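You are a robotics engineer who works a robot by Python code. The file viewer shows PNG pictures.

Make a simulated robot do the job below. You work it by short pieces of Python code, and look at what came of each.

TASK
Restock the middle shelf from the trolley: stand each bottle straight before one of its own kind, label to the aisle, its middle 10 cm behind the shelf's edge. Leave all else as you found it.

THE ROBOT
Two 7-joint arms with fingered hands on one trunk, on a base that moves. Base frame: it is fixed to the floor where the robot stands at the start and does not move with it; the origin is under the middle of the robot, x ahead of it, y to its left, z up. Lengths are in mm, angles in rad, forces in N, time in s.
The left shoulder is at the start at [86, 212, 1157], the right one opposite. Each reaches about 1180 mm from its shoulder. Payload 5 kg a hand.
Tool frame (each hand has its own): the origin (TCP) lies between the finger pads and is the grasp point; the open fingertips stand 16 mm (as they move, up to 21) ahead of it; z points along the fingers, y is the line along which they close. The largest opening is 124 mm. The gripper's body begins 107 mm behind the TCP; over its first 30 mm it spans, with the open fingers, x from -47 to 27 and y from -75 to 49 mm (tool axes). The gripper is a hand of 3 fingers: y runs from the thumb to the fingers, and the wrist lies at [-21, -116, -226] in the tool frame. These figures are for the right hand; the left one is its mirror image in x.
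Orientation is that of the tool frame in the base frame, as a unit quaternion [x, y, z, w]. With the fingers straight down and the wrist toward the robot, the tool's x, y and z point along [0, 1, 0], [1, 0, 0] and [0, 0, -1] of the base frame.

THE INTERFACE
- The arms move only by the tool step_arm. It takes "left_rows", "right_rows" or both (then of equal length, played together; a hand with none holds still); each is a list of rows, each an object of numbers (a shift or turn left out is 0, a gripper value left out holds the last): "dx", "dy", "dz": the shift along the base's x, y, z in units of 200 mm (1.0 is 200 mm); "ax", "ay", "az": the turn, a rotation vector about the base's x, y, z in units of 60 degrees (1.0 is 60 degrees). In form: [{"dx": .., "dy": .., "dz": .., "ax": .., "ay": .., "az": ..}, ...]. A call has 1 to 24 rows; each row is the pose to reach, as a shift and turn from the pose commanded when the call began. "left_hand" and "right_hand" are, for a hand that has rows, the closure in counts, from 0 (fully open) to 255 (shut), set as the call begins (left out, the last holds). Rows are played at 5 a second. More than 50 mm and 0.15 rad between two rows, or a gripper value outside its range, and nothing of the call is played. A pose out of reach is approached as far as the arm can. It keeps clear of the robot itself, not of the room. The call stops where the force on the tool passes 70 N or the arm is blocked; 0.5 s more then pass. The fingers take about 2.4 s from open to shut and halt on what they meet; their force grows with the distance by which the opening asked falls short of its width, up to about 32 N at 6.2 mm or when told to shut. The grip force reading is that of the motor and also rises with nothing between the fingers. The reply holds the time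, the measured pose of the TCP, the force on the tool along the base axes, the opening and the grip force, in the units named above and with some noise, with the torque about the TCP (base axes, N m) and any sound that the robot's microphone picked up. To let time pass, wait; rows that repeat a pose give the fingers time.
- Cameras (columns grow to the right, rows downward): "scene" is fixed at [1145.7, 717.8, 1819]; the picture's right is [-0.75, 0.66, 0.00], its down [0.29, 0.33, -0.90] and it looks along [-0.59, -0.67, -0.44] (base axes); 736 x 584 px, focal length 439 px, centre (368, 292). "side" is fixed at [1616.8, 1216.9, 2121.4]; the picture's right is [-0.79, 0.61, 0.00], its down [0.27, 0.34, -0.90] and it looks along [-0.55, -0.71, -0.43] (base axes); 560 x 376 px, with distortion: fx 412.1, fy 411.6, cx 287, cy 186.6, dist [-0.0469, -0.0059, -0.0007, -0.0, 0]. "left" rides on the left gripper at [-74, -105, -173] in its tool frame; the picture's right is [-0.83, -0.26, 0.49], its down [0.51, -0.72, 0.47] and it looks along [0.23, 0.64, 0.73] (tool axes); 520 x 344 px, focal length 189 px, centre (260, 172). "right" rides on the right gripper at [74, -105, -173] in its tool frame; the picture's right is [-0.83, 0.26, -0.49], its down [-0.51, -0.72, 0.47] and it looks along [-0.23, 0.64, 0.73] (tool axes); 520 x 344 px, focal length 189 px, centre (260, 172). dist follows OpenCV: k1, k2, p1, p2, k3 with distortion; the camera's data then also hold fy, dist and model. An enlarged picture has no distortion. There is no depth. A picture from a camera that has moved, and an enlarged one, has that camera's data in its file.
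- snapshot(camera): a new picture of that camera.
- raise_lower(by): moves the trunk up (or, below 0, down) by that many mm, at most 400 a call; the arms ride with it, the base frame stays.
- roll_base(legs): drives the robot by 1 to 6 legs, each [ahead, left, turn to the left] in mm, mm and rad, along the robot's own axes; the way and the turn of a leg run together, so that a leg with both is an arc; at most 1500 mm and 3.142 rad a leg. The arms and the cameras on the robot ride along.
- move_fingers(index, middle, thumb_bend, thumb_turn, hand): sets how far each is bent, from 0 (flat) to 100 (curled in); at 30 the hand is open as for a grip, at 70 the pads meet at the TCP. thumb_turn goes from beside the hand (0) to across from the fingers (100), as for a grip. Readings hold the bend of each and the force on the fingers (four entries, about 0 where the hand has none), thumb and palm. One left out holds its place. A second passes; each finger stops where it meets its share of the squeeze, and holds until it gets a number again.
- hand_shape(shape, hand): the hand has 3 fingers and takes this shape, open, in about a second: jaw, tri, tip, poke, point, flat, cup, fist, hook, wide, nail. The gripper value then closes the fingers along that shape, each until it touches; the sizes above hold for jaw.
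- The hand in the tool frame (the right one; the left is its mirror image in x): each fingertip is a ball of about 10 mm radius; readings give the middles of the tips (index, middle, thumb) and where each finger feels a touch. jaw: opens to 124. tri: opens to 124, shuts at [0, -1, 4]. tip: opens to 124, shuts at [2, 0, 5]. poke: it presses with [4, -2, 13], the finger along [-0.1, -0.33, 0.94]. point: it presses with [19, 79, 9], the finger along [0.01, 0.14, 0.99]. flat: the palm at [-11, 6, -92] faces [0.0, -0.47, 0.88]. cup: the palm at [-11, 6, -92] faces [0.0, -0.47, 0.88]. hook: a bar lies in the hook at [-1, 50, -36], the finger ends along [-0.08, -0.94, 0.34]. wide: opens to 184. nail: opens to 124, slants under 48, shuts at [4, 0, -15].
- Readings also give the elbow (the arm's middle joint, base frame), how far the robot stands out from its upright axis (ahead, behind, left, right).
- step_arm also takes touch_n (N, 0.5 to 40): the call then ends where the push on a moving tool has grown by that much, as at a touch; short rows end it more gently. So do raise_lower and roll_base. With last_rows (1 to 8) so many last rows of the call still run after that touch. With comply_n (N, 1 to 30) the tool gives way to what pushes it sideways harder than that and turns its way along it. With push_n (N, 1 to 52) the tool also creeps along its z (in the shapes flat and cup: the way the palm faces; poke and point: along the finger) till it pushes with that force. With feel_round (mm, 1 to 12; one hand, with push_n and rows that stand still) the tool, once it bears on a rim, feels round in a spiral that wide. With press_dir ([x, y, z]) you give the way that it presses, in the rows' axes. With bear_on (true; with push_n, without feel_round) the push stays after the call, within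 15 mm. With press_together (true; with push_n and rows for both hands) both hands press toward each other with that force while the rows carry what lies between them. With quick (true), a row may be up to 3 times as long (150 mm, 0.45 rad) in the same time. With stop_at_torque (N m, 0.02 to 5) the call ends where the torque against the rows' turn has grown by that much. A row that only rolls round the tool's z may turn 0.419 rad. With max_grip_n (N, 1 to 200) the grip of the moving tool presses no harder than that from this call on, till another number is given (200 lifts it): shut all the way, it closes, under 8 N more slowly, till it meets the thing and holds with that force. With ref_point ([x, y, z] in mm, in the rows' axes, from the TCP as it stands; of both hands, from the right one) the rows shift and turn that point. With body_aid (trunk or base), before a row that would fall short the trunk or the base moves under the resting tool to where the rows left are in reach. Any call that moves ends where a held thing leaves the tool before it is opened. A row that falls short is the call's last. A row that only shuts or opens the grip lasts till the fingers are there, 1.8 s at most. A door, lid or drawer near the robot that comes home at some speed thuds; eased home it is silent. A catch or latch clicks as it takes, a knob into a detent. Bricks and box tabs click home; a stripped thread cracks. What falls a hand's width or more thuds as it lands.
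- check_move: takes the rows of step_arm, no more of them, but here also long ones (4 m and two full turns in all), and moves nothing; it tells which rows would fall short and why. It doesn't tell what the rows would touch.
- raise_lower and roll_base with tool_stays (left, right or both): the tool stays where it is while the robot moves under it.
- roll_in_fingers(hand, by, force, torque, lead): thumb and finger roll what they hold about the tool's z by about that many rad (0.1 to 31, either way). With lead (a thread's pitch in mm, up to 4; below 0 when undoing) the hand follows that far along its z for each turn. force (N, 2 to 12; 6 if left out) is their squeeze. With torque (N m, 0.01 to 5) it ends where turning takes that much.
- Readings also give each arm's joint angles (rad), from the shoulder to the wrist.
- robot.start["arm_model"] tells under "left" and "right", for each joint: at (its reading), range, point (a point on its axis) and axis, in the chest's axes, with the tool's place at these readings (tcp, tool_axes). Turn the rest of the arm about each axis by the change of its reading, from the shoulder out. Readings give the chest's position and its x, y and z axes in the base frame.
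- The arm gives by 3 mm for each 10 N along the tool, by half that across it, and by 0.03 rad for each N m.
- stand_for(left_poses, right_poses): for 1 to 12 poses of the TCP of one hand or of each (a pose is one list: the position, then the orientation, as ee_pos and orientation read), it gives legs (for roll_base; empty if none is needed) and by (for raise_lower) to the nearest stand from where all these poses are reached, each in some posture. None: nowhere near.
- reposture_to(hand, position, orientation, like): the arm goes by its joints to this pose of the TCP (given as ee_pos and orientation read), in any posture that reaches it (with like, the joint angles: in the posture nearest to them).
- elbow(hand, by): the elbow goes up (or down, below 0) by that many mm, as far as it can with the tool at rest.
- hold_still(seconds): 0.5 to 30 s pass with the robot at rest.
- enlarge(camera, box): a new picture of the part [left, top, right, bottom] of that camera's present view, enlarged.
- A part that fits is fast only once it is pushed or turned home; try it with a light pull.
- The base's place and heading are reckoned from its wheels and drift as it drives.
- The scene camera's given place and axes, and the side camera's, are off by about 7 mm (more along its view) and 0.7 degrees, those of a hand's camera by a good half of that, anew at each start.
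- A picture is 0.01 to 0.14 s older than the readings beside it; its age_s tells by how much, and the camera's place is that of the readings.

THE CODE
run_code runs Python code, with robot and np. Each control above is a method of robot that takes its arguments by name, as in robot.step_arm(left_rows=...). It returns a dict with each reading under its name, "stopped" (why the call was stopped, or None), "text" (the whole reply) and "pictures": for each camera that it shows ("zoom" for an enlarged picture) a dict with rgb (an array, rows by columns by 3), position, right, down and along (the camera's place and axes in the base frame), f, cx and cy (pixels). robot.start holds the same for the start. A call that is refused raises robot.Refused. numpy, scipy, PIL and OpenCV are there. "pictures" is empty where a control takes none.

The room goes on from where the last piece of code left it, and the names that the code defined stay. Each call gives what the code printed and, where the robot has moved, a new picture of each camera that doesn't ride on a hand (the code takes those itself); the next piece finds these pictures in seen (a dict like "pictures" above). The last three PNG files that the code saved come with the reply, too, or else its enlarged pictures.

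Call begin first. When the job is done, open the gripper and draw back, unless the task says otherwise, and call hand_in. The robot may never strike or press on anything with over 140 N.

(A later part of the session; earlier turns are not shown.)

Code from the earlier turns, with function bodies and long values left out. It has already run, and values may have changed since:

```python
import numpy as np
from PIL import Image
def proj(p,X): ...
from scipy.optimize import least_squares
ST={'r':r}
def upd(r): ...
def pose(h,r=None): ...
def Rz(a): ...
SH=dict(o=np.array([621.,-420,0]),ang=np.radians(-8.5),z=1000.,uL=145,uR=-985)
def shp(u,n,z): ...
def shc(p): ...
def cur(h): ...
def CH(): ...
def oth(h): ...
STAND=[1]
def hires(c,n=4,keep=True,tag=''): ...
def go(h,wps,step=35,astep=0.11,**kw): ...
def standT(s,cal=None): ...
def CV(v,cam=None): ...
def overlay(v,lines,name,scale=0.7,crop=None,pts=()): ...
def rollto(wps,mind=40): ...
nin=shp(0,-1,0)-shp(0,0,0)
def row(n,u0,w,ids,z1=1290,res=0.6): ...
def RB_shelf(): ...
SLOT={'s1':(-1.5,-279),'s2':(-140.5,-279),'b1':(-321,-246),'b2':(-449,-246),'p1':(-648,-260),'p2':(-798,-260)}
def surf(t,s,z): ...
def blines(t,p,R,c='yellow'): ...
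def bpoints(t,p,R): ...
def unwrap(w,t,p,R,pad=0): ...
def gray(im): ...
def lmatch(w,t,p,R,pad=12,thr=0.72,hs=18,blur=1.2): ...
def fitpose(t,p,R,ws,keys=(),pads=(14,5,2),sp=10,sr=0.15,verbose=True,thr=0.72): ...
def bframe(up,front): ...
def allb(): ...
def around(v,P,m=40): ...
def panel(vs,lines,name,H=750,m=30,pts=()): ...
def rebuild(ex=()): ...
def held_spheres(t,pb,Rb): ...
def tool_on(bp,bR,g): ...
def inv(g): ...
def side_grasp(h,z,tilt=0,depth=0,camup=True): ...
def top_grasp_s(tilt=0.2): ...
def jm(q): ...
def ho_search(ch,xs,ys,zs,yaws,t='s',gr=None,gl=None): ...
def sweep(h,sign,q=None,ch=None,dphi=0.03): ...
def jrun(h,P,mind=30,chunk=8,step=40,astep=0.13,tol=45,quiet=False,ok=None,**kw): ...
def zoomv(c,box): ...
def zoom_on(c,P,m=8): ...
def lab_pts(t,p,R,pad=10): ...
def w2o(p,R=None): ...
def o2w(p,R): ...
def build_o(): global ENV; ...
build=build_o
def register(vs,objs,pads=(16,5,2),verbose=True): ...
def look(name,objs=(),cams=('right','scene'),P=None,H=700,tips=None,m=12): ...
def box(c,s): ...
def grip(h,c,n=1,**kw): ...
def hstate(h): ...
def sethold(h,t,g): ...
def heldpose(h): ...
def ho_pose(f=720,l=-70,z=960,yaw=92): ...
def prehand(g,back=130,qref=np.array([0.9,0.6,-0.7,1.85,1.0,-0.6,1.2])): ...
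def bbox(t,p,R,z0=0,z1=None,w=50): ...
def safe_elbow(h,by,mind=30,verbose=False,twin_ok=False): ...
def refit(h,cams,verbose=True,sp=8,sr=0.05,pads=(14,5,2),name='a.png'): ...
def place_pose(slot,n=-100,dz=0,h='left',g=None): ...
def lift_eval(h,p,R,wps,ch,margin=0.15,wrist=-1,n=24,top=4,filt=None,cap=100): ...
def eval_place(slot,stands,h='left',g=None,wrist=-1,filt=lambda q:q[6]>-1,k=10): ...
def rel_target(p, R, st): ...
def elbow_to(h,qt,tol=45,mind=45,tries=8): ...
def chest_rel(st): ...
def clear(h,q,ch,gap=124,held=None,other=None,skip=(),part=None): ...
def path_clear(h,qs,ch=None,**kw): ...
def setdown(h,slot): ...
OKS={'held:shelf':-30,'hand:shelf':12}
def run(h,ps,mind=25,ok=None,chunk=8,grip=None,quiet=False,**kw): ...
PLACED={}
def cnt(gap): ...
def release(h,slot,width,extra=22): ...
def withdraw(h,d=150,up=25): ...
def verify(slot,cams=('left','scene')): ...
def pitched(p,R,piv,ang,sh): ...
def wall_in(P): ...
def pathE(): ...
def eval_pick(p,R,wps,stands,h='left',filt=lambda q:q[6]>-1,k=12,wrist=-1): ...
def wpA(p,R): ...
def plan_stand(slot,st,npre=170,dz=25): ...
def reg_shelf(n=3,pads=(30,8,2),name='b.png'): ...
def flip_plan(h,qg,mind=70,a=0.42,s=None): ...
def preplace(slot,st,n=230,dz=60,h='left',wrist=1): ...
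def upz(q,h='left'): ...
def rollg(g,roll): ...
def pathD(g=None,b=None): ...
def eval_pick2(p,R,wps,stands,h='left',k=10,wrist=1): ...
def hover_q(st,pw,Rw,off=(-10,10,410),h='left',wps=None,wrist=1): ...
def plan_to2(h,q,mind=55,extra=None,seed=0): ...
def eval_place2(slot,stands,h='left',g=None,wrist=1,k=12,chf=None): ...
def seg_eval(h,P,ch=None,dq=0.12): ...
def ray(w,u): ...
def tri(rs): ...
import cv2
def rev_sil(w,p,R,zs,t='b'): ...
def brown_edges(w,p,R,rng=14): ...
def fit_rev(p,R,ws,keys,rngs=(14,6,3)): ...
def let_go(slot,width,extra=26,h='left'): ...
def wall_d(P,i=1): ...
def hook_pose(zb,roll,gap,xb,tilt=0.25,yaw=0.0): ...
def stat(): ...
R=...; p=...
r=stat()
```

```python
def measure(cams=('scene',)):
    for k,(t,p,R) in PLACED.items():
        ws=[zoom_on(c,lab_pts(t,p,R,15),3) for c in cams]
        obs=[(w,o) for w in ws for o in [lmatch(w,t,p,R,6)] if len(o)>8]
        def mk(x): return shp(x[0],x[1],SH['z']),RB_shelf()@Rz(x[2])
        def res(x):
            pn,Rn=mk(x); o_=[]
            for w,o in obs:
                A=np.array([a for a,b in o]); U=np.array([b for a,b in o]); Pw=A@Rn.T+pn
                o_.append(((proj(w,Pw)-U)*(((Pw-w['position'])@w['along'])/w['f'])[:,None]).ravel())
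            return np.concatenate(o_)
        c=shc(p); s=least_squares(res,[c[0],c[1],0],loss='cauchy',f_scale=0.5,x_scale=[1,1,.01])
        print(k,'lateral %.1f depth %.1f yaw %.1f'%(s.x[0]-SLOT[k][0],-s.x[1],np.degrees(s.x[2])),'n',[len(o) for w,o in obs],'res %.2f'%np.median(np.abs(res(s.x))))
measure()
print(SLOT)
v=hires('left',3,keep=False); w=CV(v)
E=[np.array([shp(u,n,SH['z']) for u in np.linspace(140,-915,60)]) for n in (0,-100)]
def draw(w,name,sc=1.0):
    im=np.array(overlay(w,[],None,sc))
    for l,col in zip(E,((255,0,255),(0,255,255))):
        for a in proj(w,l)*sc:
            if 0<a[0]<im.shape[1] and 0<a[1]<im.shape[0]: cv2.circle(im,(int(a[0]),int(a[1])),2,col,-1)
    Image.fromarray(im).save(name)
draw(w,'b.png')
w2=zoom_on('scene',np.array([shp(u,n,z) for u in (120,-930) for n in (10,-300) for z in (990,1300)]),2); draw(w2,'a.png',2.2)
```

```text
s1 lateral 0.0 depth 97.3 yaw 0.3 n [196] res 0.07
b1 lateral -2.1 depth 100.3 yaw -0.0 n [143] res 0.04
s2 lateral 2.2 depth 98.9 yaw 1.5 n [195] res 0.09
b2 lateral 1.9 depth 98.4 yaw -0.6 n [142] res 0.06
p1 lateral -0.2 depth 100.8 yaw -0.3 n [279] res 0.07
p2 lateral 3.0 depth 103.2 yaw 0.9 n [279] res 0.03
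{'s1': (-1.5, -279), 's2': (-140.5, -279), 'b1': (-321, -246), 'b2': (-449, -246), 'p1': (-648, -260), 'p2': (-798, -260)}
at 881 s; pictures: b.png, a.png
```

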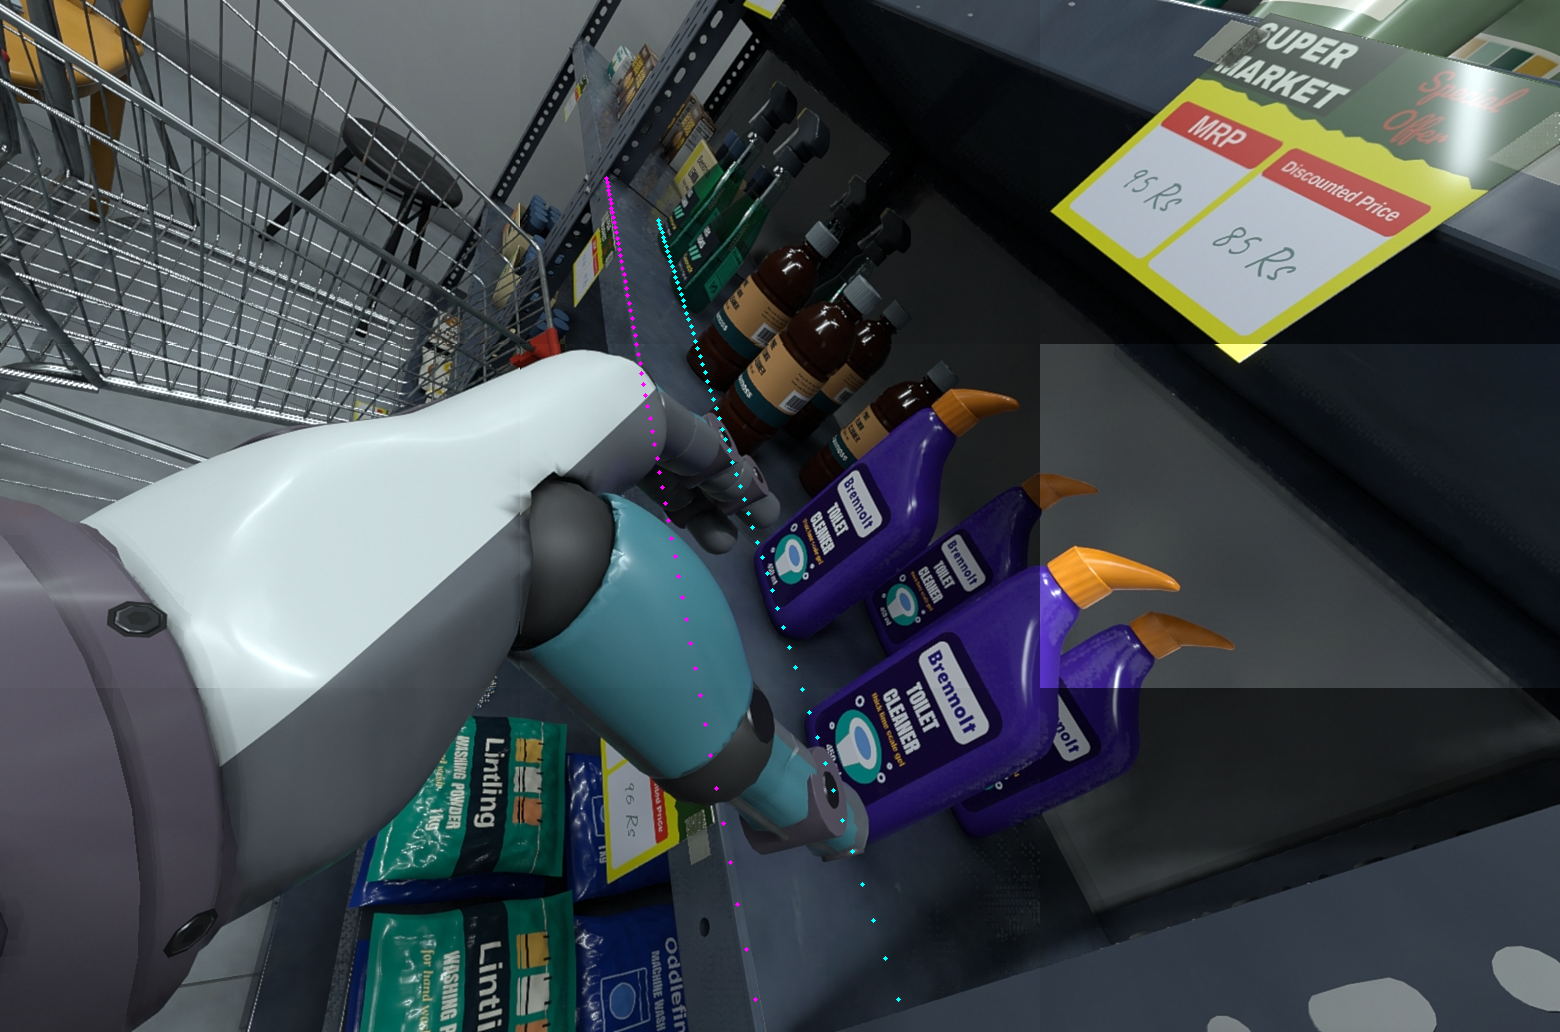

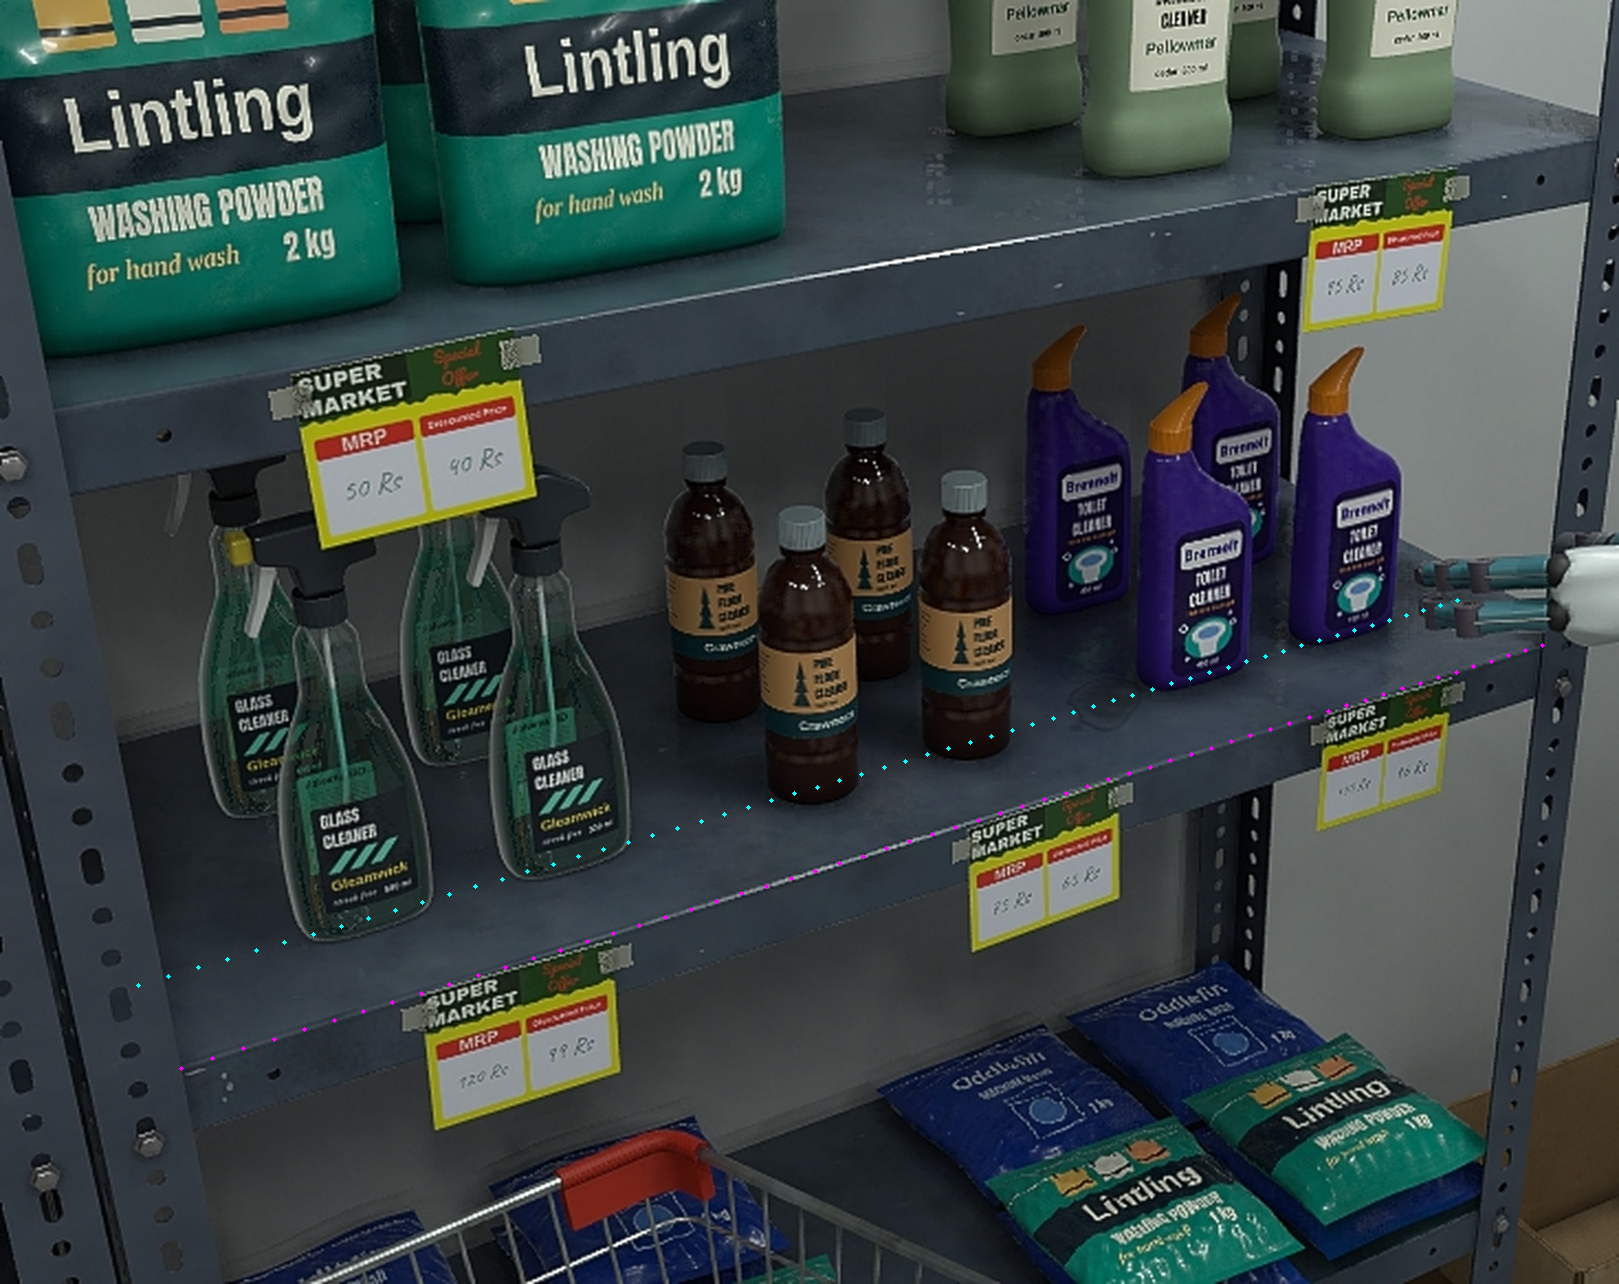

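```python
p,R=pose('left'); Q,t=standT(STAND[0]); o=-Q.T@nin
r=go('left',[(p+o*120+[0,0,30],R)],step=25,chunk=4,mind=35)
b=ST['r']['robot x, y, heading']
r=rollto([(-450,640,b[2])]); build()
print(clear('right',cur('right'),CH(),124,other=oth('right')))
r=grip('left',0,n=3); r=grip('right',0,n=3); hstate('left'); hstate('right')
r=upd(robot.hold_still(seconds=2)); print([l for l in r['text'].split('\n') if 'stops' in l or 'ound' in l])
measure()
a=robot.start['pictures']['scene']['rgb']; c=robot.snapshot(camera='scene')['pictures']['scene']['rgb']
d=np.clip(np.abs(cv2.GaussianBlur(a,(0,0),1).astype(int)-cv2.GaussianBlur(c,(0,0),1).astype(int))*4,0,255).astype(np.uint8)
Image.fromarray(np.vstack([np.hstack([a,c]),np.hstack([d,((a.astype(int)+c)//2).astype(np.uint8)])])).save('a.png')
```

```text
pred err 0.000 q [ 0.647  0.594 -0.788  2.131 -0.104 -0.975  2.307] E [ -92.  547. 1042.] {'hand:shelf': (90, 22, 0)}
t 882.8 stopped None base [-594.0, 420.9, -0.857] chest [-604.4, 439.7, 1383.0] pitch 4.0
  left p [-136.9, -93.7, 1158.3] q [0.617, 0.495, -0.478, 0.382] F [0.0, -0.1, -0.6] T [0.04, 0.01, -0.03] gap 108.4 ff [0.0, 0.0, 0.0, 0.0, 0.0, 0.0]
     j [0.653, 0.607, -0.796, 2.133, -0.103, -0.972, 2.318] elbow [-87.8, 551.3, 1045.8]
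{'left': (205, 'hand:shelf', 22, [-580.91, 440.82, -0.86]), 'right': (120, 'furn', 7, [-580.91, 440.82, -0.86]), 'body': (322, [-580.91, 440.82, -0.86])}
stand 38 [-446.0, 639.7, -0.855]
{'shelf': (454, 13), 'hand:shelf': (413, 14), 'trolley': (910, 13), 'hand:trolley': (667, 27), 'chassis': (1011, 13), 'hand:chassis': (736, 28), 'stock': (570, 13), 'hand:stock': (524, 14), 'placed': (611, 13), 'hand:placed': (568, 14), 'furn': (222, 7), 'hand:furn': (662, 14), 'body': (228, 4), 'other': (330, 20)}
left gap 118.0 grasp 0.2 ff [0.0, 0.0, 0.0, 0.0, 0.1, 0.1] tips [[-7.9, 66.6, 5.0], [14.9, 71.6, 4.7], [0.0, -72.1, 2.0]] touch None F [0.4, 0.6, -0.2] T [0.01, 0.01, -0.02] stopped None
right gap 116.6 grasp 0.1 ff [0.1, 0.1, 0.0, 0.1, 0.0, 0.1] tips [[9.4, 70.1, 4.4], [-15.4, 71.7, 5.0], [-0.4, -71.6, 2.1]] touch None F [-0.2, 0.4, 0.2] T [-0.05, 0.03, -0.02] stopped None
['stops so far: 2, the hardest at 79 N']
s1 lateral 0.0 depth 97.3 yaw 0.3 n [196] res 0.07
b1 lateral -2.1 depth 100.3 yaw -0.0 n [143] res 0.05
s2 lateral 2.2 depth 98.9 yaw 1.5 n [196] res 0.09
b2 lateral 1.9 depth 98.4 yaw -0.6 n [142] res 0.06
p1 lateral -0.2 depth 100.8 yaw -0.3 n [279] res 0.08
p2 lateral 3.0 depth 103.2 yaw 0.9 n [279] res 0.04
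at 901 s; pictures: scene, side, a.png
```

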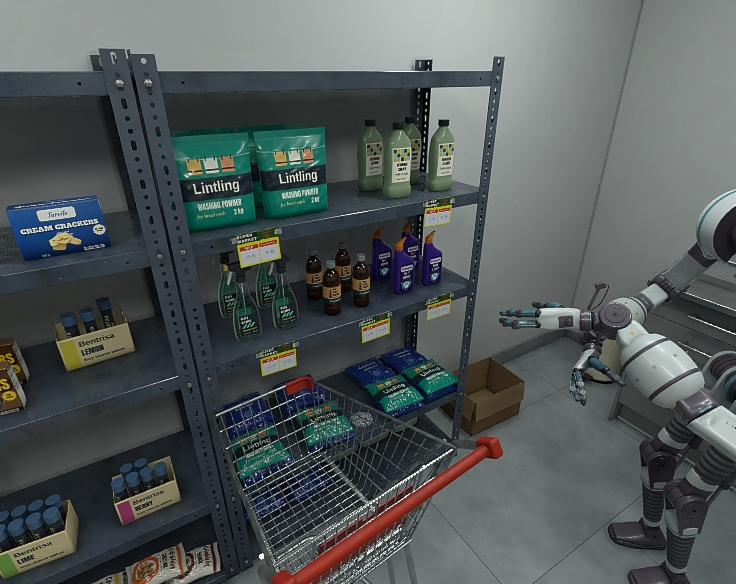

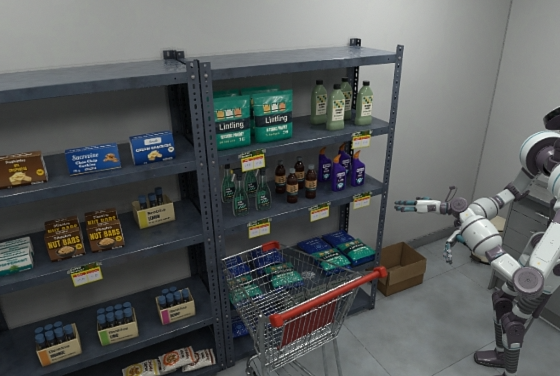

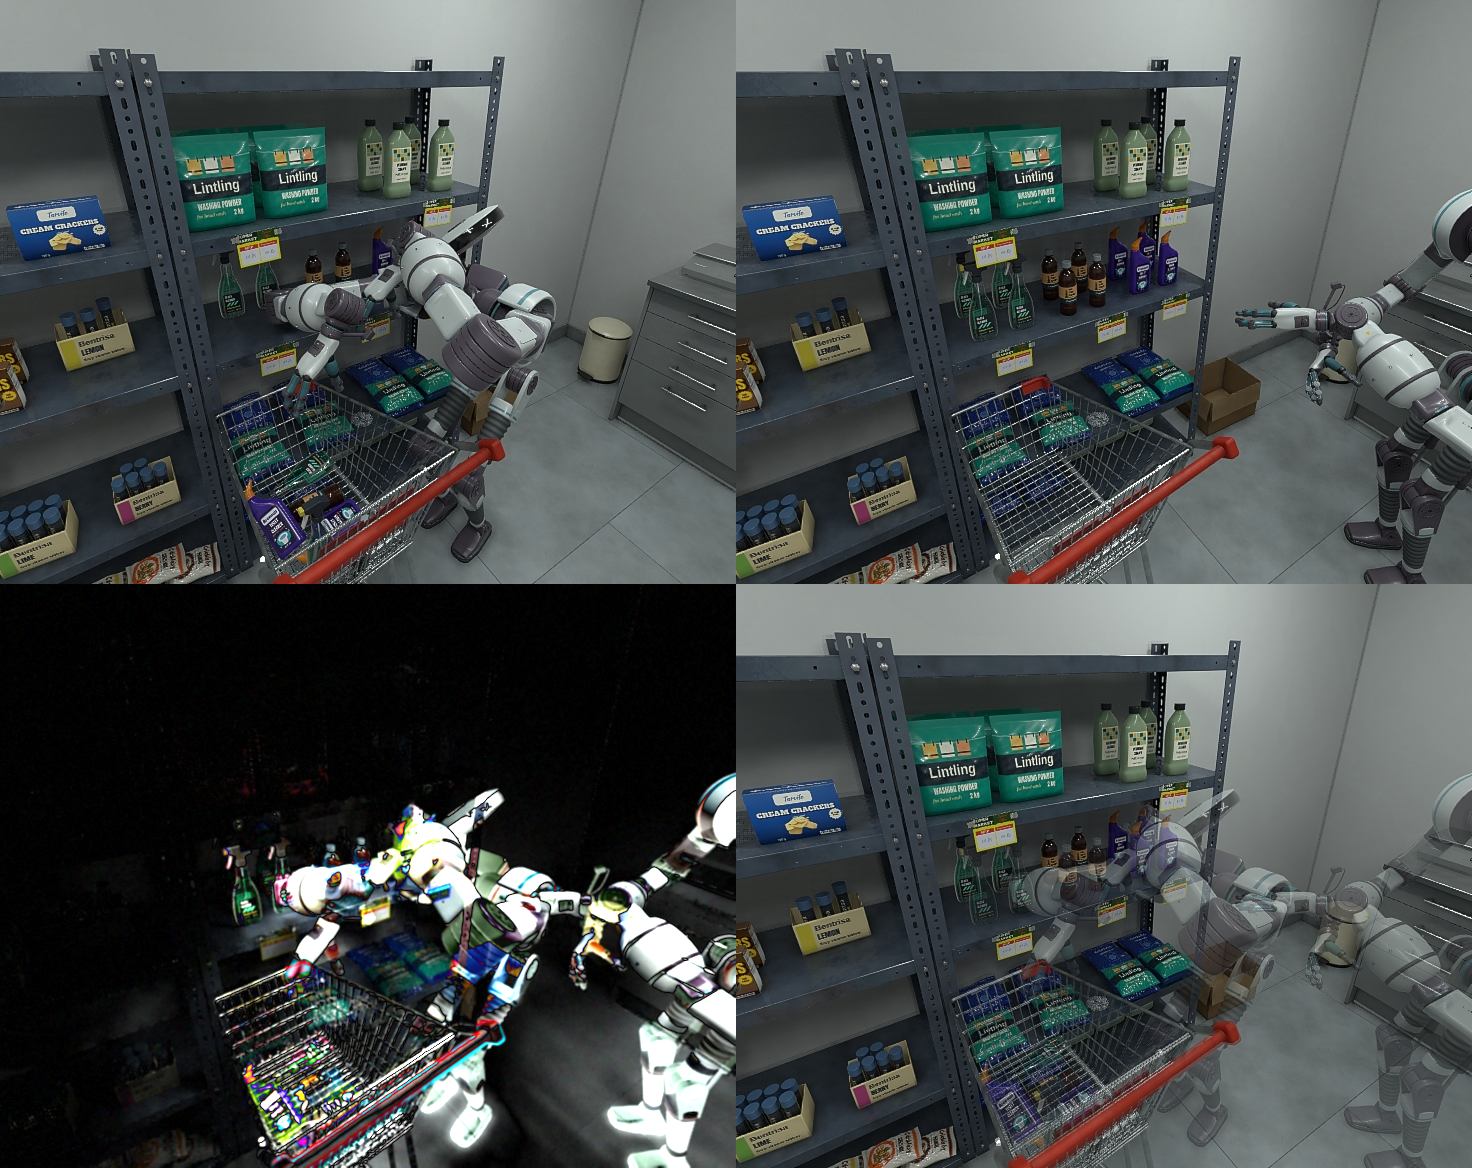

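Request:
hand_in()

```text
Handed in.
```

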